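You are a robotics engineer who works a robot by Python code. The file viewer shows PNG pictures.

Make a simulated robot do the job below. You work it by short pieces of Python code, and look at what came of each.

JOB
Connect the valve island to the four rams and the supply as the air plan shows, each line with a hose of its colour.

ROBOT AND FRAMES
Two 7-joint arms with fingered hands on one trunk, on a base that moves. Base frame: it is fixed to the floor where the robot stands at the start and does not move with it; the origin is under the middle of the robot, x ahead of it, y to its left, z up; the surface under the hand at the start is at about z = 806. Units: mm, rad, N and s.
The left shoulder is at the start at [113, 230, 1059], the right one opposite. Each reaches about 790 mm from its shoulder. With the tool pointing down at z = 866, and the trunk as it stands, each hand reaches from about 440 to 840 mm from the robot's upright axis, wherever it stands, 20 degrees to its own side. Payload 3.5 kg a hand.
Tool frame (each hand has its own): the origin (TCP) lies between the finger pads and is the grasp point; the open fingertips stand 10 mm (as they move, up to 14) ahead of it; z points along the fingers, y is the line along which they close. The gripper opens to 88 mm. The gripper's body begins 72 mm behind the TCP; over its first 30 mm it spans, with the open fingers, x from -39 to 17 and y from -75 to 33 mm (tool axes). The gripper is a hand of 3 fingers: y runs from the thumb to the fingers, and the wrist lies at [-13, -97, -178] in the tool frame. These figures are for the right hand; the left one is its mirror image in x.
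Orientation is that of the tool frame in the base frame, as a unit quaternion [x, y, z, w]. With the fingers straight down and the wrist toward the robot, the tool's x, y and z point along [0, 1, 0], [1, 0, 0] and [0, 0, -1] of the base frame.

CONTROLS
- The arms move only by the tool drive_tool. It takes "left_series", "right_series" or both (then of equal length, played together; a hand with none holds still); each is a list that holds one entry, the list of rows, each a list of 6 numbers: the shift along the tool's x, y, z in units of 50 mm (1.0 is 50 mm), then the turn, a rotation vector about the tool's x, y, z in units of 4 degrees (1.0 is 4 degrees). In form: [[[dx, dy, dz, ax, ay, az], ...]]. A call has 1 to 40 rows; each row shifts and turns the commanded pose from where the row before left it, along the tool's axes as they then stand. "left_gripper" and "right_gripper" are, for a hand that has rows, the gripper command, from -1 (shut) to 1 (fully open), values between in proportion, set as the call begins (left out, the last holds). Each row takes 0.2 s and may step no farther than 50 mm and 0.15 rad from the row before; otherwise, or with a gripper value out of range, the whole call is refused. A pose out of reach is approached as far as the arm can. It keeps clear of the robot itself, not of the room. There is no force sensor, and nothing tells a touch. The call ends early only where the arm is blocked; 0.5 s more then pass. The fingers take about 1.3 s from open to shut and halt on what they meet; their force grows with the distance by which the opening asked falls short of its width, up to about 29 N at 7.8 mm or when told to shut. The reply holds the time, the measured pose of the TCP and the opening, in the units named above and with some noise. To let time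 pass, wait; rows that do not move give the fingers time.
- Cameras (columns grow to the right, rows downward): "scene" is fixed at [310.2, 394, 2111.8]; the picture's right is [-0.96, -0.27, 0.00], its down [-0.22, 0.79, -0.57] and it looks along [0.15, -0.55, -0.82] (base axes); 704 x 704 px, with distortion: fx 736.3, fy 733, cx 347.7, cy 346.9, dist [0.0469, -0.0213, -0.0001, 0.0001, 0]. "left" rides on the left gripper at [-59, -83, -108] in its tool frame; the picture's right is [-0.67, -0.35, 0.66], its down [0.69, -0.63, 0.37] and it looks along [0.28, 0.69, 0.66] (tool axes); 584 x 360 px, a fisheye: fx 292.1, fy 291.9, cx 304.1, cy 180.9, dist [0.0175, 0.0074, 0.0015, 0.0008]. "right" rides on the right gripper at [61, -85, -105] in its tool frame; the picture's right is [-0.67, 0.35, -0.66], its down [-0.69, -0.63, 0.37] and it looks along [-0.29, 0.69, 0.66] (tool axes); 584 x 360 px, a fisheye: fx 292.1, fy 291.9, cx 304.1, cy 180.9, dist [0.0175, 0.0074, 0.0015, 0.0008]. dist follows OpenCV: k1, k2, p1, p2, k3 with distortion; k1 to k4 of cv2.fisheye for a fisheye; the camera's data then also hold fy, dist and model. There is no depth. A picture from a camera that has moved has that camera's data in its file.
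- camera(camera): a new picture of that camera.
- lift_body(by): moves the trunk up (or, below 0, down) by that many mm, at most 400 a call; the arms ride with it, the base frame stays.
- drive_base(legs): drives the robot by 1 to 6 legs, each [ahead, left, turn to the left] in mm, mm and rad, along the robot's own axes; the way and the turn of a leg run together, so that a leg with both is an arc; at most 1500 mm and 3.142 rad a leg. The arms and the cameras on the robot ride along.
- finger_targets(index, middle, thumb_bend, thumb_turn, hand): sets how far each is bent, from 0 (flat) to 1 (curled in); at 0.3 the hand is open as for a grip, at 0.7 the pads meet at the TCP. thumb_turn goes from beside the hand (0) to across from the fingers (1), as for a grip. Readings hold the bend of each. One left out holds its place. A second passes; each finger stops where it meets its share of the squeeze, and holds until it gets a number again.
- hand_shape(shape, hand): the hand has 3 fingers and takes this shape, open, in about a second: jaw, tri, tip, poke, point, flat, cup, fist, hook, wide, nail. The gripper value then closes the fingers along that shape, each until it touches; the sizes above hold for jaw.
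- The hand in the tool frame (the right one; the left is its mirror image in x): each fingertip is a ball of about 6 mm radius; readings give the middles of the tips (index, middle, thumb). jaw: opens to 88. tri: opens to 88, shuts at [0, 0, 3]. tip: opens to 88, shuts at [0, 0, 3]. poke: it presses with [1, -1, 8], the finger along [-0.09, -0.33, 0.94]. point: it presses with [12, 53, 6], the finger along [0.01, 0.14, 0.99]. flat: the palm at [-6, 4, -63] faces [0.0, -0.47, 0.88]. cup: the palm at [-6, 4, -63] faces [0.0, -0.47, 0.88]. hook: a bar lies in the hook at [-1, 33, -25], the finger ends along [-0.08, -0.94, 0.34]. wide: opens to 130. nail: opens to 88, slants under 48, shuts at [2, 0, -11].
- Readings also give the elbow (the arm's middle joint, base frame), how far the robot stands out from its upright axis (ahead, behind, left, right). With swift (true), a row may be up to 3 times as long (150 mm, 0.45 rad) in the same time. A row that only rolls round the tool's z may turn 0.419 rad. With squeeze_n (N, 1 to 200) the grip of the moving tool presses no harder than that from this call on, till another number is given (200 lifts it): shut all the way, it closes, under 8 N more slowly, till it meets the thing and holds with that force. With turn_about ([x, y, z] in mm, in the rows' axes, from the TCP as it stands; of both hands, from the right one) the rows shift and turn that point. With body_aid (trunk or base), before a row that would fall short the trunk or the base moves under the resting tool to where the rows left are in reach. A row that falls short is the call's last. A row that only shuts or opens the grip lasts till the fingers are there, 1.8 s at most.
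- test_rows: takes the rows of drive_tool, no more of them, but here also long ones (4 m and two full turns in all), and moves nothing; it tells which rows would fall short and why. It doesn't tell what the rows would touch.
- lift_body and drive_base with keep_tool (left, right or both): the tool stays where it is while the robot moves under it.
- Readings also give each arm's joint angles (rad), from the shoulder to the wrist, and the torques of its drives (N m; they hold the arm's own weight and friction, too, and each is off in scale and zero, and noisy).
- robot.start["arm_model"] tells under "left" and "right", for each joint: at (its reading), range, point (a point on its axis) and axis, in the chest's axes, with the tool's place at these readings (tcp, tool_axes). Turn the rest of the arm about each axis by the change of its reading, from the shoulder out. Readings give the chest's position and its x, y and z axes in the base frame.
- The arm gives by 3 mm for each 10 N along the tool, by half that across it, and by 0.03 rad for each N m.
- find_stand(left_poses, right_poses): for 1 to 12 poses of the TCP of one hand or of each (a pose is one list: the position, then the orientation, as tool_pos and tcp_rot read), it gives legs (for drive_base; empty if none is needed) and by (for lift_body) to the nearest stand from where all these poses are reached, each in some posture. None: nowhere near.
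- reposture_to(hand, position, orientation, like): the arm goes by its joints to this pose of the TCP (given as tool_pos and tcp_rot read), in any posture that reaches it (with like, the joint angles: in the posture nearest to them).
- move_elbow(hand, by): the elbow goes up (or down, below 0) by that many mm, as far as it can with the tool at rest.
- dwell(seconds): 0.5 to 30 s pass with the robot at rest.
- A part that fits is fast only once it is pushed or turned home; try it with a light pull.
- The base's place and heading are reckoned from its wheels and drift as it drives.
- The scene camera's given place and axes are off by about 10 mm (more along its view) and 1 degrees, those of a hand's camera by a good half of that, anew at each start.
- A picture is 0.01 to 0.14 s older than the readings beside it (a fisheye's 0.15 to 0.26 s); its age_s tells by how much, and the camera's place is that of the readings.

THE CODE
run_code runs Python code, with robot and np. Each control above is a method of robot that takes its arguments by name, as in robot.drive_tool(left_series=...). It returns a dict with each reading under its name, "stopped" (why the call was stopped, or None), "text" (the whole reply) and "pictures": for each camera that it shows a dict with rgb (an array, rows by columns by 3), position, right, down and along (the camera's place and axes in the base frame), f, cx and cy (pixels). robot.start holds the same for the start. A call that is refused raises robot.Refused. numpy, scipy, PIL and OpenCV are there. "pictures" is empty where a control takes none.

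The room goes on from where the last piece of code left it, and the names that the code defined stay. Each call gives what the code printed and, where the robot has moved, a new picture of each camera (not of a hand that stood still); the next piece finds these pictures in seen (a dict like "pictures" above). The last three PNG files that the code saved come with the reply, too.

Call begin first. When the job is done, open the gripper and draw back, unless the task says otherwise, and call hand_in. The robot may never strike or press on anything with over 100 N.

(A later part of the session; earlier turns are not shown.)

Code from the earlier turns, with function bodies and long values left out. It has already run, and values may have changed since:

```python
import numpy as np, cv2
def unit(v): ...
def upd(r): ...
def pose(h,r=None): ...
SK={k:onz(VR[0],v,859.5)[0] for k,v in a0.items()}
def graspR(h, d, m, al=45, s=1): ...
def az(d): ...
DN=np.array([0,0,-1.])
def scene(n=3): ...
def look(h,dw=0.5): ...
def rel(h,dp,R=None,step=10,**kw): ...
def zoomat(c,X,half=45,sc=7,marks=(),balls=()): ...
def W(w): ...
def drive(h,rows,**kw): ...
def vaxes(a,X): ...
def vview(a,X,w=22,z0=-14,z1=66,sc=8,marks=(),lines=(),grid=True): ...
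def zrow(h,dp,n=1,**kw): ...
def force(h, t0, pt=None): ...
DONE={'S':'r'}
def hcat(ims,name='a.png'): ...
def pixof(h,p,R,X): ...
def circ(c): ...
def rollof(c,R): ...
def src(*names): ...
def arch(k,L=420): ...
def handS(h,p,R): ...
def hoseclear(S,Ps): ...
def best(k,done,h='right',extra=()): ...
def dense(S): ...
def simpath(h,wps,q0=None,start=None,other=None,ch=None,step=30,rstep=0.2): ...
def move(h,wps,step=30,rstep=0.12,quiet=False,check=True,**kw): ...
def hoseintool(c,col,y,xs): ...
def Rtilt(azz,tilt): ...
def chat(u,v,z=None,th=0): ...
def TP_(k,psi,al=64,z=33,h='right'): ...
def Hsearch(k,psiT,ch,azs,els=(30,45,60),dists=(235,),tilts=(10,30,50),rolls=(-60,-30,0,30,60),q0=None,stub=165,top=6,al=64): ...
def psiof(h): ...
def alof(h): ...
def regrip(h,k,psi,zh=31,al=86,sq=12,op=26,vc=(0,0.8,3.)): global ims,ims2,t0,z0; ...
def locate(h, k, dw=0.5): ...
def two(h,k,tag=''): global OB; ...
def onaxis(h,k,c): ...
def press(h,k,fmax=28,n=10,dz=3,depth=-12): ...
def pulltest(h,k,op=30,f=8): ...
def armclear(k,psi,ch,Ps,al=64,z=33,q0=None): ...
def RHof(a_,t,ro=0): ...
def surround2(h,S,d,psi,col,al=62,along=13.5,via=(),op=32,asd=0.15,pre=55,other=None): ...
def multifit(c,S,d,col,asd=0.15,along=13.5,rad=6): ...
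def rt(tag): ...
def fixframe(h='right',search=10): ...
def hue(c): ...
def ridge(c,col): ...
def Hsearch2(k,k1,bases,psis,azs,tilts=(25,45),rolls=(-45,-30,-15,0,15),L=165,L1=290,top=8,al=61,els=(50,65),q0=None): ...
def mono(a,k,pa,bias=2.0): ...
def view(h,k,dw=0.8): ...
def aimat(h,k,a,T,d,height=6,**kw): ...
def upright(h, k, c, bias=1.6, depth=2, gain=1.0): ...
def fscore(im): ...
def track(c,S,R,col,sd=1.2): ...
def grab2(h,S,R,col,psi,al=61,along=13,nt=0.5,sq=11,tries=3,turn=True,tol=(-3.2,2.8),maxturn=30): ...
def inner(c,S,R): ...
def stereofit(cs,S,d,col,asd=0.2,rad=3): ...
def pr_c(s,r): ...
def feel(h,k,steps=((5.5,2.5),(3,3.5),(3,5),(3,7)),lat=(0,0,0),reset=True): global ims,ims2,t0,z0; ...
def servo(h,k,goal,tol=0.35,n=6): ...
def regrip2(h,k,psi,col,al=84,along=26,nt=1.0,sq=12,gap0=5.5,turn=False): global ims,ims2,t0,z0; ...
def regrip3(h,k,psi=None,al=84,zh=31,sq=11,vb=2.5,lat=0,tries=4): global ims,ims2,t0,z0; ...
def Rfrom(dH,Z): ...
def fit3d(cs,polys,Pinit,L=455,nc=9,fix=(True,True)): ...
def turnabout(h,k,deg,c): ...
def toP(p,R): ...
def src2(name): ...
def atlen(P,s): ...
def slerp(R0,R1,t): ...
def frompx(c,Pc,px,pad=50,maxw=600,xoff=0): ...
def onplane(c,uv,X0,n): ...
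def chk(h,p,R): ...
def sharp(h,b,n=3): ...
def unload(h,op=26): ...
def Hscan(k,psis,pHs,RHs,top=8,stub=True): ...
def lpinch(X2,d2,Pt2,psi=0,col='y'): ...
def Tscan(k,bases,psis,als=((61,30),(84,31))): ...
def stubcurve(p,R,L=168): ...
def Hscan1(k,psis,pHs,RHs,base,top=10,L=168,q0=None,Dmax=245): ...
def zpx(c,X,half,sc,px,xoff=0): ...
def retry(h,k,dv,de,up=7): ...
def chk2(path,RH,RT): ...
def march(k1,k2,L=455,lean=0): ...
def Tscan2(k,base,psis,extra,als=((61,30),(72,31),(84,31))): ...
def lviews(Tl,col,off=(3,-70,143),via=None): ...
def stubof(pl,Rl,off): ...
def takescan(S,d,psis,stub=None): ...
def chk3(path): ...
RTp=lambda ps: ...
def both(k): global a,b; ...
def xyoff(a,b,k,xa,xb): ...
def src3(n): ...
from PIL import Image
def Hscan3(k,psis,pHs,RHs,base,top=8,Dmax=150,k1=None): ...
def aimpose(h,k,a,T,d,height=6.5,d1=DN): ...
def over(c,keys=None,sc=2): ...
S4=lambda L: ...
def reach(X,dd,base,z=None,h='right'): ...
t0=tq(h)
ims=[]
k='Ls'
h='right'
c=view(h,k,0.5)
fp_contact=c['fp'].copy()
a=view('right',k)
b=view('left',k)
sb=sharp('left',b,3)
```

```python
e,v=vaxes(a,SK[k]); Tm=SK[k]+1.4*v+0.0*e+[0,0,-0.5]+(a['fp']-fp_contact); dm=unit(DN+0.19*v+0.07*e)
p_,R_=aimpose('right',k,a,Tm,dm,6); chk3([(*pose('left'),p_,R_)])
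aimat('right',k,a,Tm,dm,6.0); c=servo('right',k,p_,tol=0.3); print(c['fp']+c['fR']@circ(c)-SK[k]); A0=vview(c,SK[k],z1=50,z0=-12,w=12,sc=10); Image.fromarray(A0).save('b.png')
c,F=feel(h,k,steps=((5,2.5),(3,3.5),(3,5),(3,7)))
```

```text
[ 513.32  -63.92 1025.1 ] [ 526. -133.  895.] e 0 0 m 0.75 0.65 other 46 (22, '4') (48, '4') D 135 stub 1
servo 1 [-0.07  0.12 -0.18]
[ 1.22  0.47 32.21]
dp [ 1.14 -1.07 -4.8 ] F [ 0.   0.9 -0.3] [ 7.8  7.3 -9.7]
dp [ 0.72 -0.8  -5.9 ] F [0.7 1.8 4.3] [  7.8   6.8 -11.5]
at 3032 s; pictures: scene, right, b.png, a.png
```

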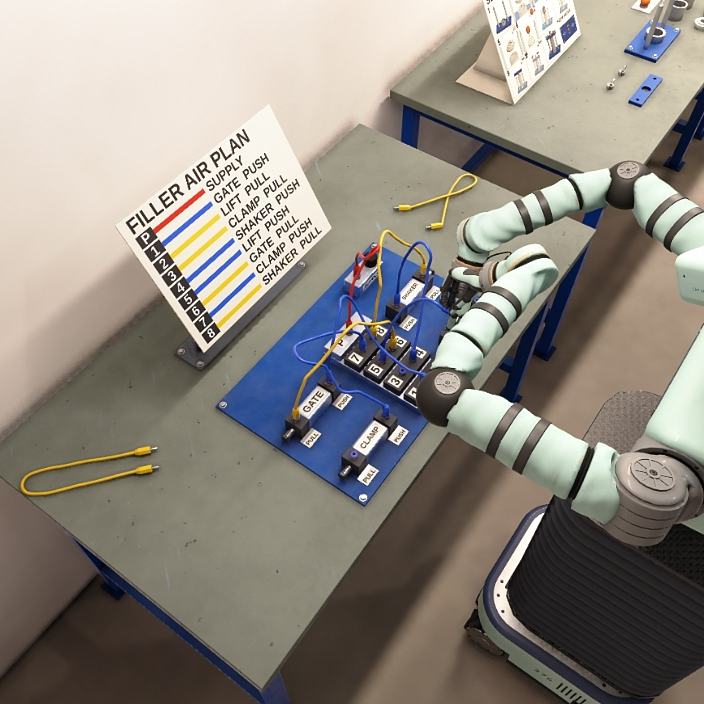

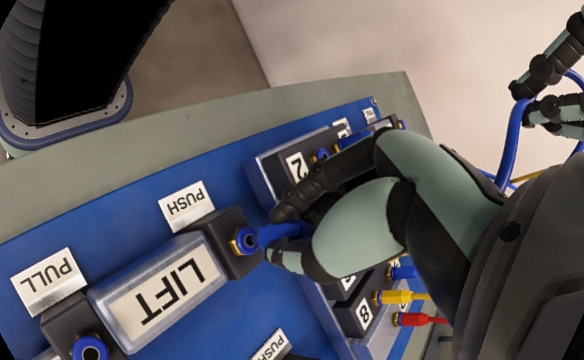

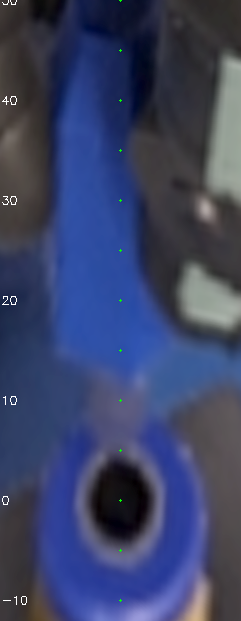

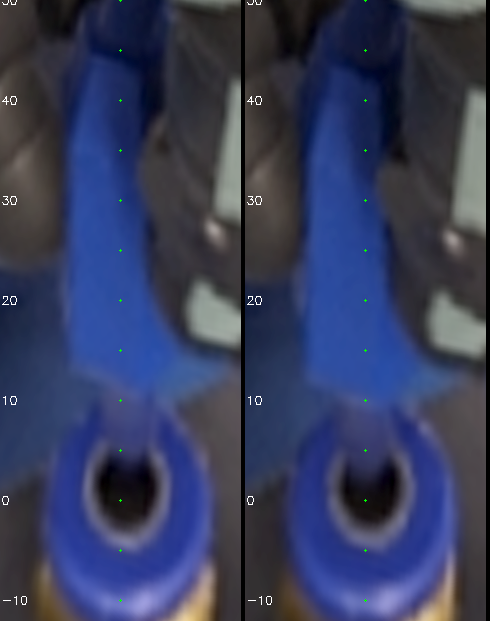

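```python
c=view(h,k,0.5); print(c['fp'],c['fp']+c['fR']@circ(c)-SK[k],force(h,t0),c['position']-SK[k])
cs=[view(h,k,0.5) for i in range(3)]; cm=dict(cs[0]); cm['rgb']=np.mean([x['rgb'] for x in cs],0).astype(np.uint8)
im=zoomat(cm,SK[k]+[0,0,6],28,14); im=(255*np.clip(im/180.,0,1)**0.8).astype(np.uint8)
b=view('left',k)
hcat([im,cv2.resize(b['rgb'][0:260,250:510],(784,784),interpolation=cv2.INTER_CUBIC)])
```

```text
[ 526.14 -131.89  889.51] [ 1.52  1.97 27.33] [0.73 1.39 4.53] [-41.49 -99.7  141.08]
at 3035 s; pictures: scene, a.png
```

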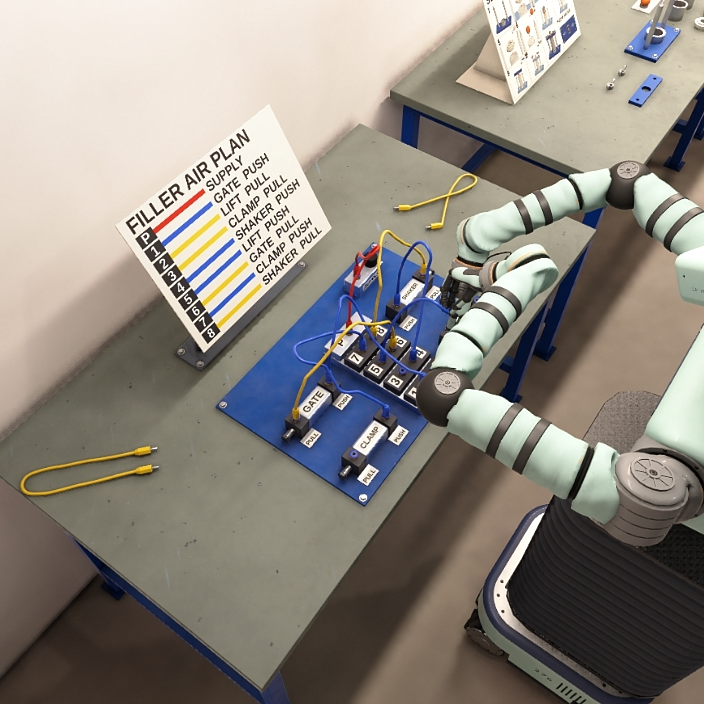

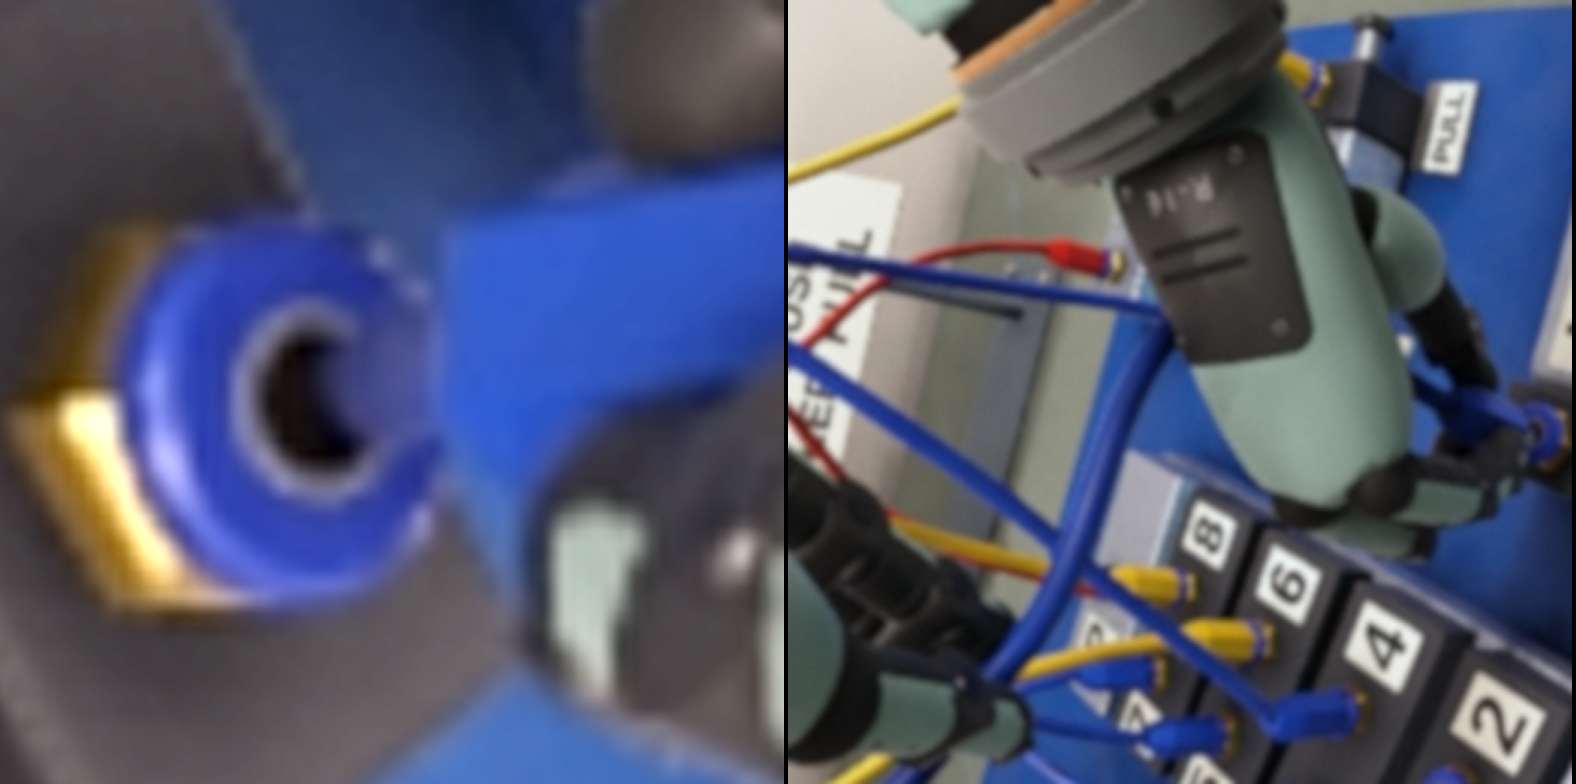

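```python
e,v=vaxes(c,SK[k]); g=c['fp']-1.6*v
zrow(h,np.array([0,0,3.5])-1.6*v,2); c=view(h,k,0.5); print(c['fp']-g,force(h,t0))
for i in range(2):
    er=g-c['fp']
    if np.linalg.norm(er[:2])<0.35: break
    zrow(h,er*[0.8,0.8,0],1); c=view(h,k,0.5); print(c['fp']-g)
c,F=feel(h,k,steps=((2.5,3.5),(3,4),(3,5),(3,7)),reset=False)
```

```text
[-0.49 -0.25  1.54] [0.01 0.38 0.29]
[0.34 0.21 1.48]
[0.35 0.21 1.43]
dp [-0.28 -4.15 -6.8 ] F [-0.4  0.6  0.4] [ 8.5  6.1 -9.6]
dp [-0.87 -2.56 -8.9 ] F [0.7 1.3 2.6] [  8.5   6.1 -10.4]
dp [ 0.1  -1.99 -9.7 ] F [0.1 1.1 4.9] [  8.5   6.1 -10.4]
dp [  0.81  -1.62 -13.7 ] F [0.4 1.3 5.8] [  8.5   6.1 -10.4]
at 3043 s; pictures: scene, right, a.png
```

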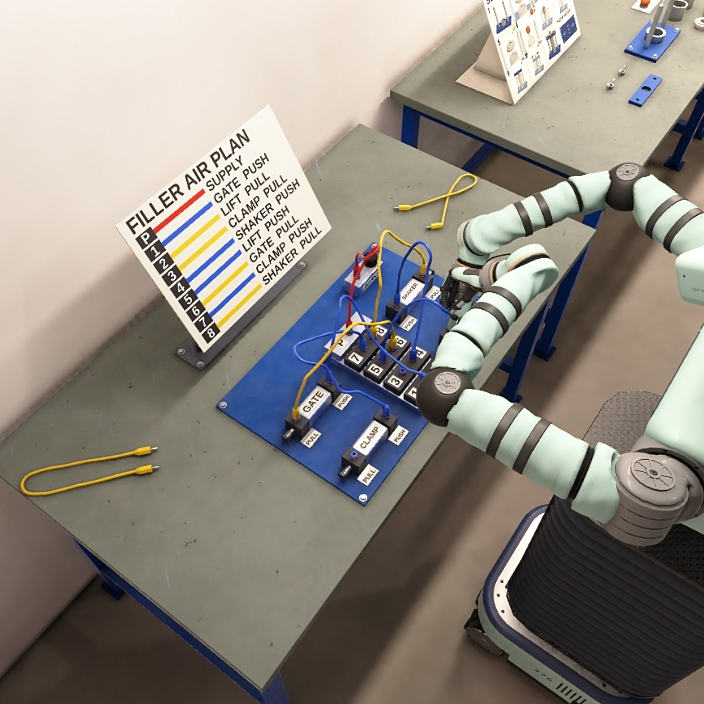

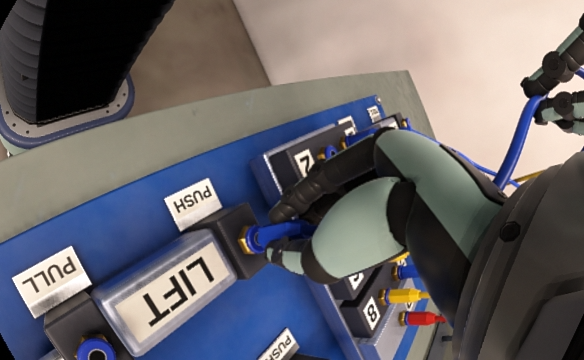

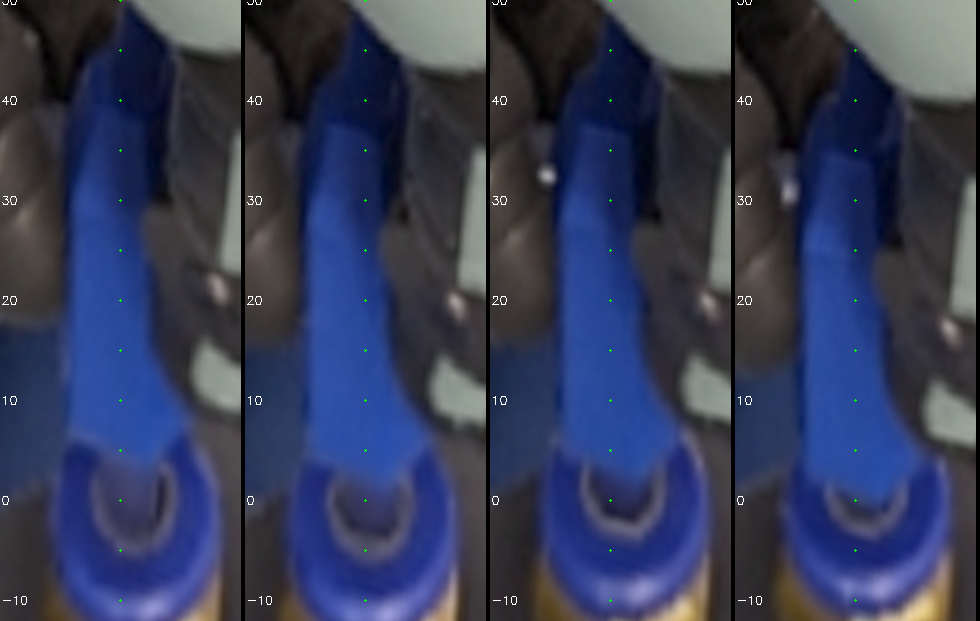

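```python
rel('left',[0,-2,-8],step=5)
c,F=feel(h,k,steps=((2.5,8),(2,8)),reset=False); c=view(h,k,0.5); print(c['fp']+c['fR']@circ(c)-SK[k]); A0=vview(c,SK[k],z1=48,w=16,sc=7)
c=unload(h,op=26); c=view(h,k,0.5); A1=vview(c,SK[k],z1=48,w=16,sc=7); R=pose(h)[1]; print(R[:,2],np.degrees(np.arctan2(-R[1,0],-R[0,0])))
for psi,al in [(20,80),(10,80),(0,80),(30,80)]:
    p_,R_=TP_(k,psi,al,31); chk3([(*pose('left'),p_,R_)])
hcat([A0,A1])
```

```text
left at [ 513.68  -66.35 1018.  ] err [0.47 0.15 0.9 ] rot 0.2 w 0.4 margin 0.61
dp [ -0.43  -2.29 -14.9 ] F [0.8 0.8 8.8] [  8.5   7.1 -10.4]
[ 0.9   0.93 17.51]
[ 0.15  0.02 -0.99] 19.989958060728984
[ 513.97  -66.56 1018.2 ] [ 524. -134.  893.] e 0 0 m 0.76 0.65 other 48 (20, '4') (53, '4') D 130 stub -4
[ 513.97  -66.56 1018.2 ] [ 524. -134.  893.] e 0 0 m 0.76 0.74 other 48 (20, '4') (48, '4') D 130 stub 0
[ 513.97  -66.56 1018.2 ] [ 524. -134.  893.] e 0 0 m 0.76 0.86 other 48 (20, '4') (44, '4') D 130 stub 4
[ 513.97  -66.56 1018.2 ] [ 524. -134.  893.] e 0 0 m 0.76 0.57 other 46 (20, '4') (53, '4') D 130 stub -8
at 3049 s; pictures: scene, right, left, a.png
```

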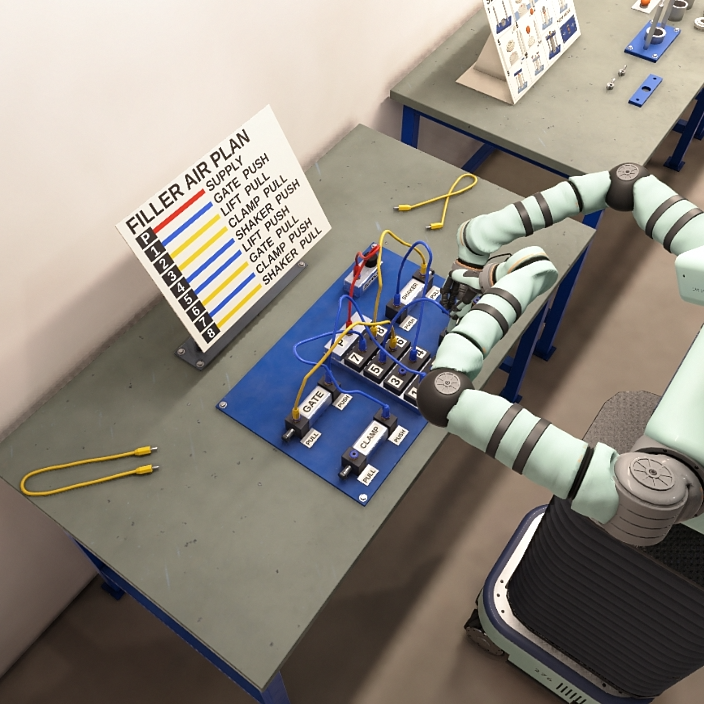

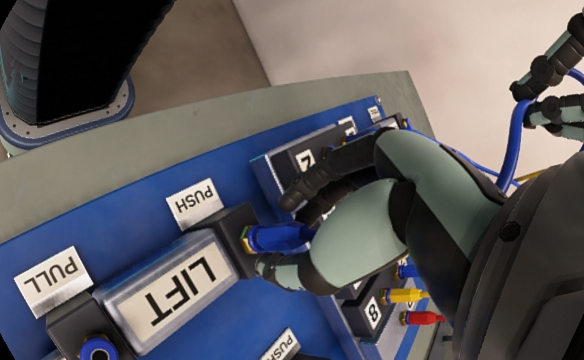

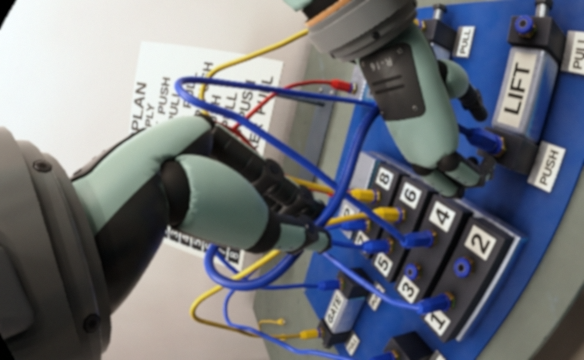

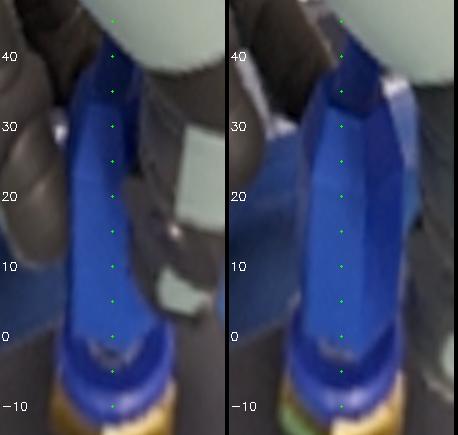

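```python
c,F=regrip3(h,k,18,al=80,zh=30.5,sq=12,vb=2.0,lat=0.8)
c=view(h,k,0.5); b=view('left',k)
print(c['fp']+c['fR']@circ(c)-SK[k],vaxes(c,SK[k]),vaxes(b,SK[k]))
hcat(ims+[vview(c,SK[k],z1=48,w=16,sc=6),vview(sharp('left',b,2),SK[k],z1=48,w=16,sc=6)])
```

```text
shut dp [ 0.29 -1.07  0.5 ] F [0.2 0.3 0.6] [  7.3   3.9   2.8  -8.4   6.9   4.3  -0.4 -11.1   2.9]
[ 4.9   2.92 31.35] (array([ 0.91, -0.41,  0.  ]), array([0.41, 0.91, 0.  ])) (array([-0.01, -1.  , -0.  ]), array([ 1.  , -0.01,  0.  ]))
at 3057 s; pictures: scene, right, a.png
```

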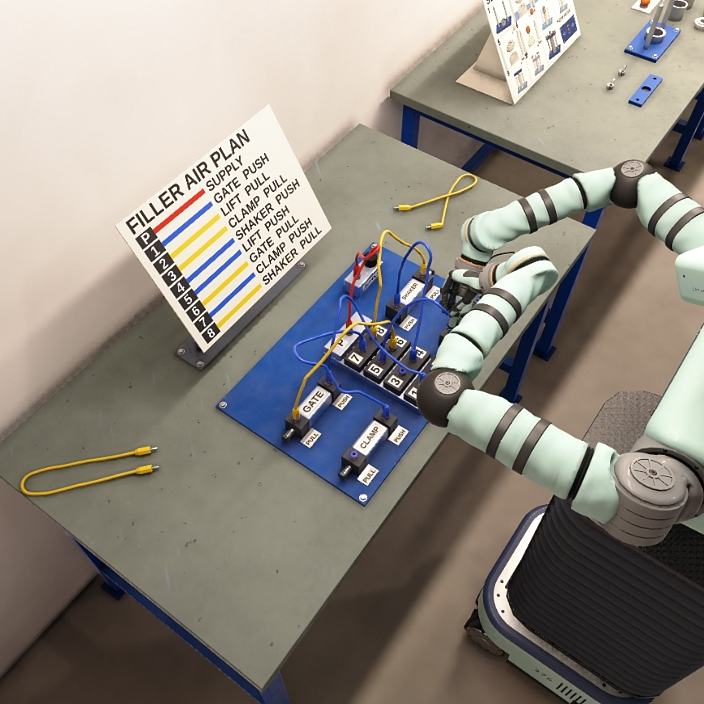

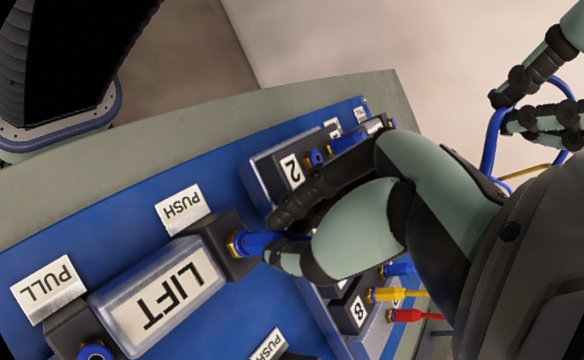

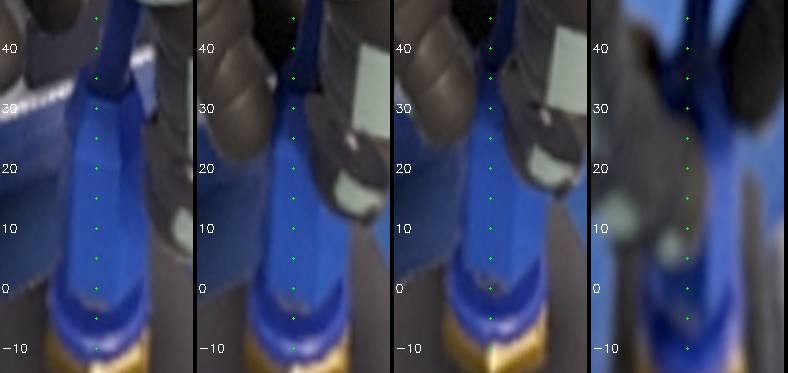

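```python
zrow(h,[-2.2,0.8,-1.5],2); ims=[]; c,F=two(h,k,'shifted'); print(c['fp']+c['fR']@circ(c)-SK[k])
c,F=press(h,k,fmax=20,depth=-9); print(c['fp']+c['fR']@circ(c)-SK[k]); b=view('left',k); hcat(ims+[vview(sharp('left',b,2),SK[k],z1=48,w=16,sc=6)])
```

```text
shifted dp [-0.91  0.73  2.3 ] F [ 1.1 -0.1  5.1] [  6.9   2.9   3.   -4.8   6.    4.4  -0.4 -11.1   2.9]
[ 1.63  1.75 30.44]
press ['0.0/10N(4,-0)', '-1.4/15N(4,-0)', '-3.9/14N(2,-1)', '-4.5/18N(3,-1)', '-6.8/25N(0,-1)']
pressed dp [ 0.55 -0.33 -6.8 ] F [ 0.7 -1.1 24.4] [  8.    3.8   3.6  -7.6   5.    3.1   0.2 -11.6   2.2]
[ 2.63  0.88 23.01]
at 3067 s; pictures: scene, right, a.png
```

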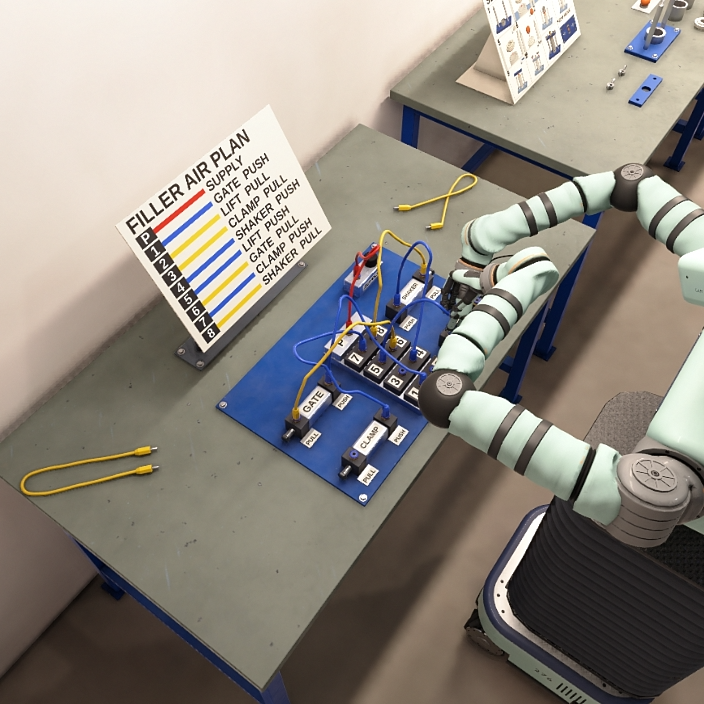

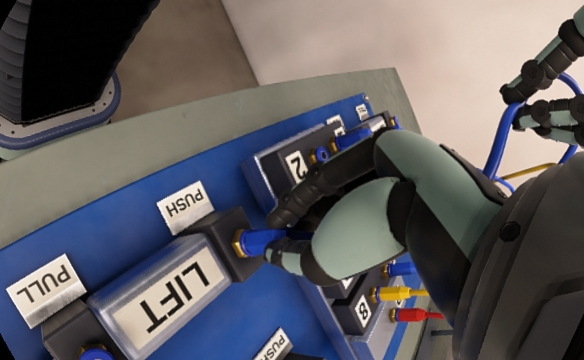

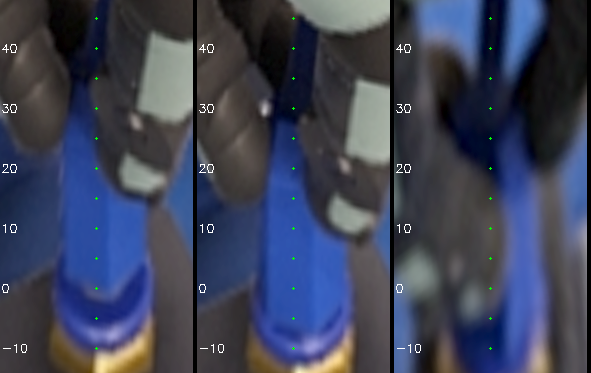

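```python
ims=[]; c,F=pulltest(h,k,op=28,f=6); A0=ims[0]
pl,Rl=pose('left'); p,R=pose(h)
P_=[(SK[k]+[-18,-6,38],graspR(h,DN,az(15),70,1)),(SK[k]+[-38,-22,42],graspR(h,DN,az(5),52,1))]
chk3([(pl,Rl,*w) for w in P_])
move(h,P_,step=7,rstep=0.06); c=locate(h,k,0.6); print(c.get('used'))
hcat([cv2.resize(A0,(320,617)),vview(c,SK[k],z1=40,z0=-16,w=13,sc=11)])
```

```text
pull ['-3.9N', '-0.5/-4.5N']
pull dp [ 0.57 -0.96 -3.4 ] F [ 1.9 -1.  -4.6] [ 8.8  4.6  3.1 -7.1  5.8  3.9 -0.2 -9.6  1.4]
open dp [-0.07 -0.67 -3.6 ] F [-0.1 -0.5  0.7] [  7.1  19.5   3.   -7.9  19.7   2.6   0.4 -19.6   1.7]
[ 513.14  -65.16 1017.4 ] [ 507. -140.  897.] e 0 0 m 0.75 0.79 other 58 (21, '4') (75, '4') D 129 stub -9
[ 513.14  -65.16 1017.4 ] [ 487. -156.  901.] e 0 0 m 0.75 0.42 other 44 (21, '4') (100, '4') D 139 stub 3
right at [ 484.38 -156.85  902.1 ] err [-2.31 -0.45  0.65] rot 0.3 w 28.7 margin 0.40
[]
at 3076 s; pictures: scene, right, a.png
```

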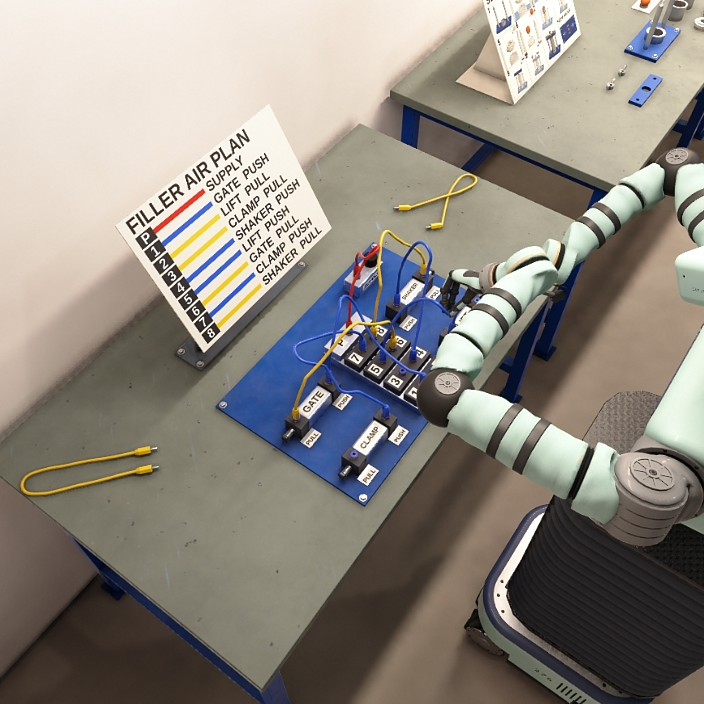

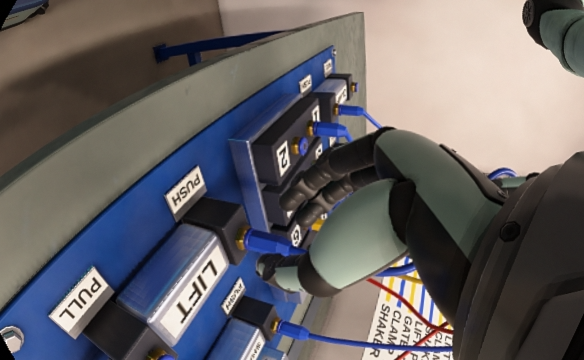

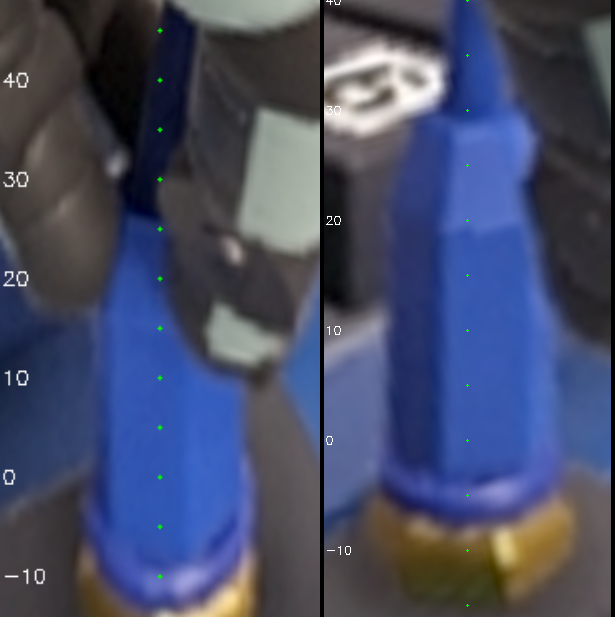

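```python
DONE['Ls']='b'
move(h,[(np.array([465,-200,940.]),RTp(5)),(np.array([460,-260,980.]),RTp(10))],step=12)
RH_=RHof(252,40,0)
for pH in [(530,-80,1042),(540,-75,1045),(535,-60,1050)]: chk('left',pH,RH_)
pH=np.array([532,-72,1045.])
for dist in (40,100): chk('left',pH-RH_[:,2]*dist,RH_)
print(RH_[:,2])
```

```text
right at [ 461.29 -259.55  980.9 ] err [1.29 0.45 0.9 ] rot 0.4 w 28.7 margin 0.39
[ 530.  -80. 1042.] e 0.0 m 0.74 env 169 {'8': 109, 'P': 158, '1': 143, '7': 174, '6': 110, '4': 3}
[ 540.  -75. 1045.] e 0.0 m 0.75 env 172 {'8': 99, 'P': 147, '1': 135, '7': 167, '6': 104, '4': -6}
[ 535.  -60. 1050.] e 0.0 m 0.81 env 177 {'8': 103, 'P': 147, '1': 131, '7': 165, '6': 100, '4': 8}
[ 524.05  -96.45 1075.64] e 0.0 m 0.71 env 204 {'8': 124, 'P': 172, '1': 173, '7': 207, '6': 144, '4': 21}
[ 512.14 -133.13 1121.6 ] e 0.0 m 0.62 env 251 {'8': 156, 'P': 206, '1': 227, '7': 264, '6': 203, '4': 60}
[ 0.2   0.61 -0.77]
at 3079 s; pictures: scene, right
```

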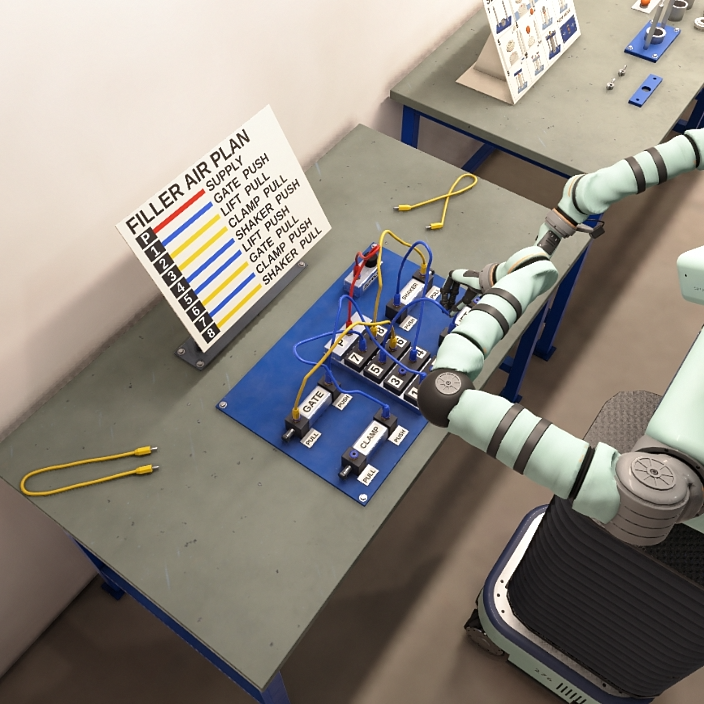

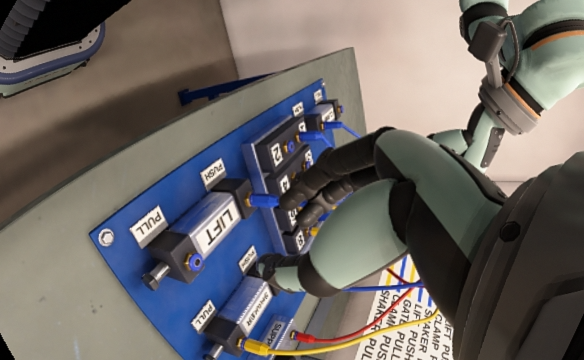

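```python
pH=np.array([525,-76,1036.])
move('left',[(pH,RH_)],step=5,rstep=0.05)
drive('left',[[0]*6]*3,grip=W(32),squeeze_n=200)
move('left',[(pH-RH_[:,2]*50+[-5,0,0],RH_)],step=8)
b=look('left'); Image.fromarray(cv2.resize(b['rgb'],None,fx=2,fy=2,interpolation=cv2.INTER_CUBIC)).save('b.png')
```

```text
left at [ 526.25  -77.26 1035.9 ] err [ 1.25 -1.26 -0.1 ] rot 0.4 w 0.4 margin 0.45
left at [ 509.48 -107.14 1074.6 ] err [-0.59 -0.57  0.3 ] rot 0.3 w 31.3 margin 0.40
at 3085 s; pictures: scene, left, b.png
```

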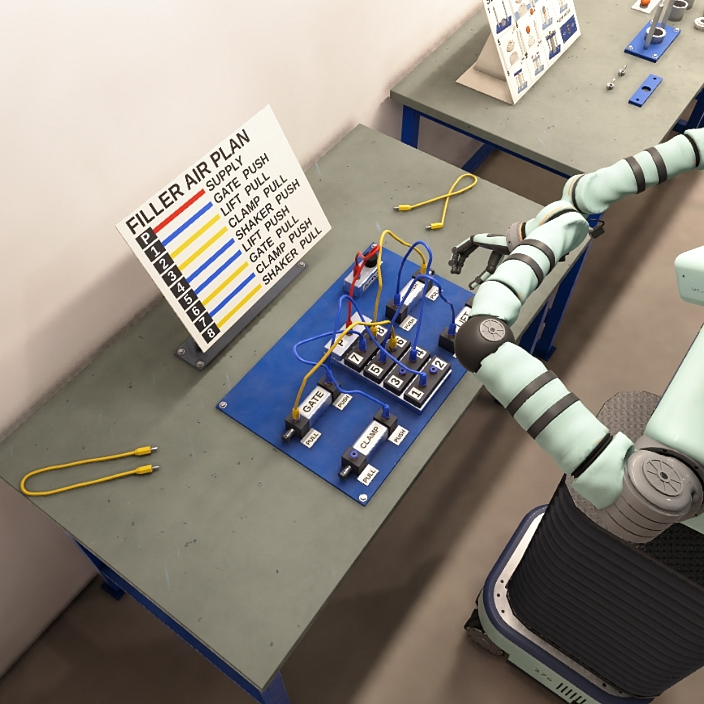

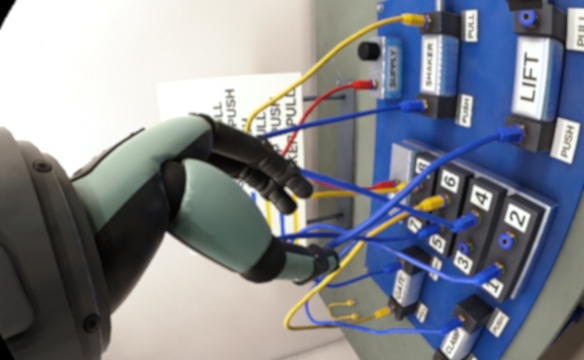

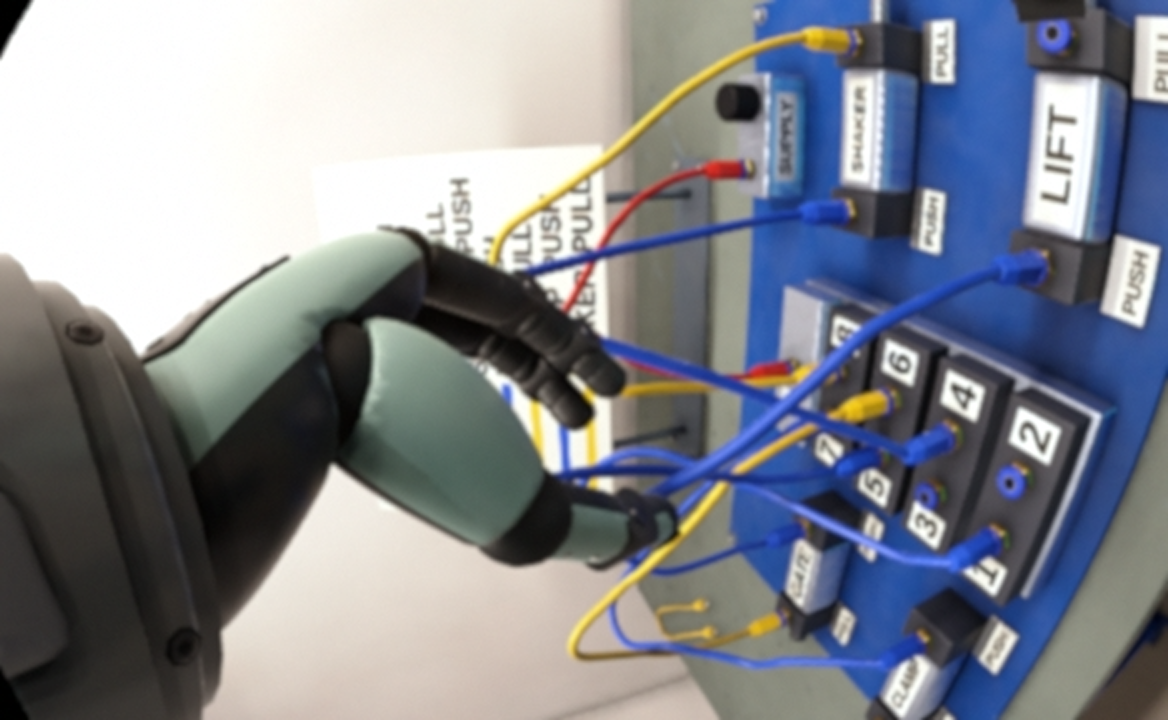

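```python
b0=b
w=[(np.array([480,-90,1150.]),RHof(235,35,0)),(np.array([490,120,1190.]),RHof(190,30,0)),(np.array([480,250,1130.]),RHof(200,25,25))]
print(simpath('left',w)); move('left',w,step=18,rstep=0.09)
w=[(np.array([440,-120,1010.]),graspR(h,DN,az(-20),50,1))]; print(simpath('right',w)); move('right',w,step=18)
a=look('right'); b=look('left'); s=scene(2)
Image.fromarray(over(a)).save('a.png'); Image.fromarray(over(b)).save('b.png')
Image.fromarray(cv2.resize(s['rgb'][200:450,270:520],None,fx=4,fy=4,interpolation=cv2.INTER_CUBIC)).save('c.png')
```

```text
{'err': 0.0, 'margin': 0.35, 'env': 243.56, 'other': 91.85, 'hose': 55.37, 'q': array([ 0.47,  1.47,  0.06,  1.87,  2.52, -1.15, -0.79])}
left at [ 480.23  253.32 1129.1 ] err [ 0.23  3.32 -0.9 ] rot 0.4 w 31.2 margin 0.54
{'err': 0.0, 'margin': 0.09, 'env': 142.68, 'other': 302.0, 'hose': 116.42, 'q': array([ 1.7 ,  1.07, -1.5 ,  2.43,  1.01, -1.32,  0.96])}
right at [ 439.21 -122.7  1010.1 ] err [-0.79 -2.7   0.1 ] rot 0.5 w 28.7 margin 0.07
at 3094 s; pictures: scene, right, left, a.png, b.png, c.png
```

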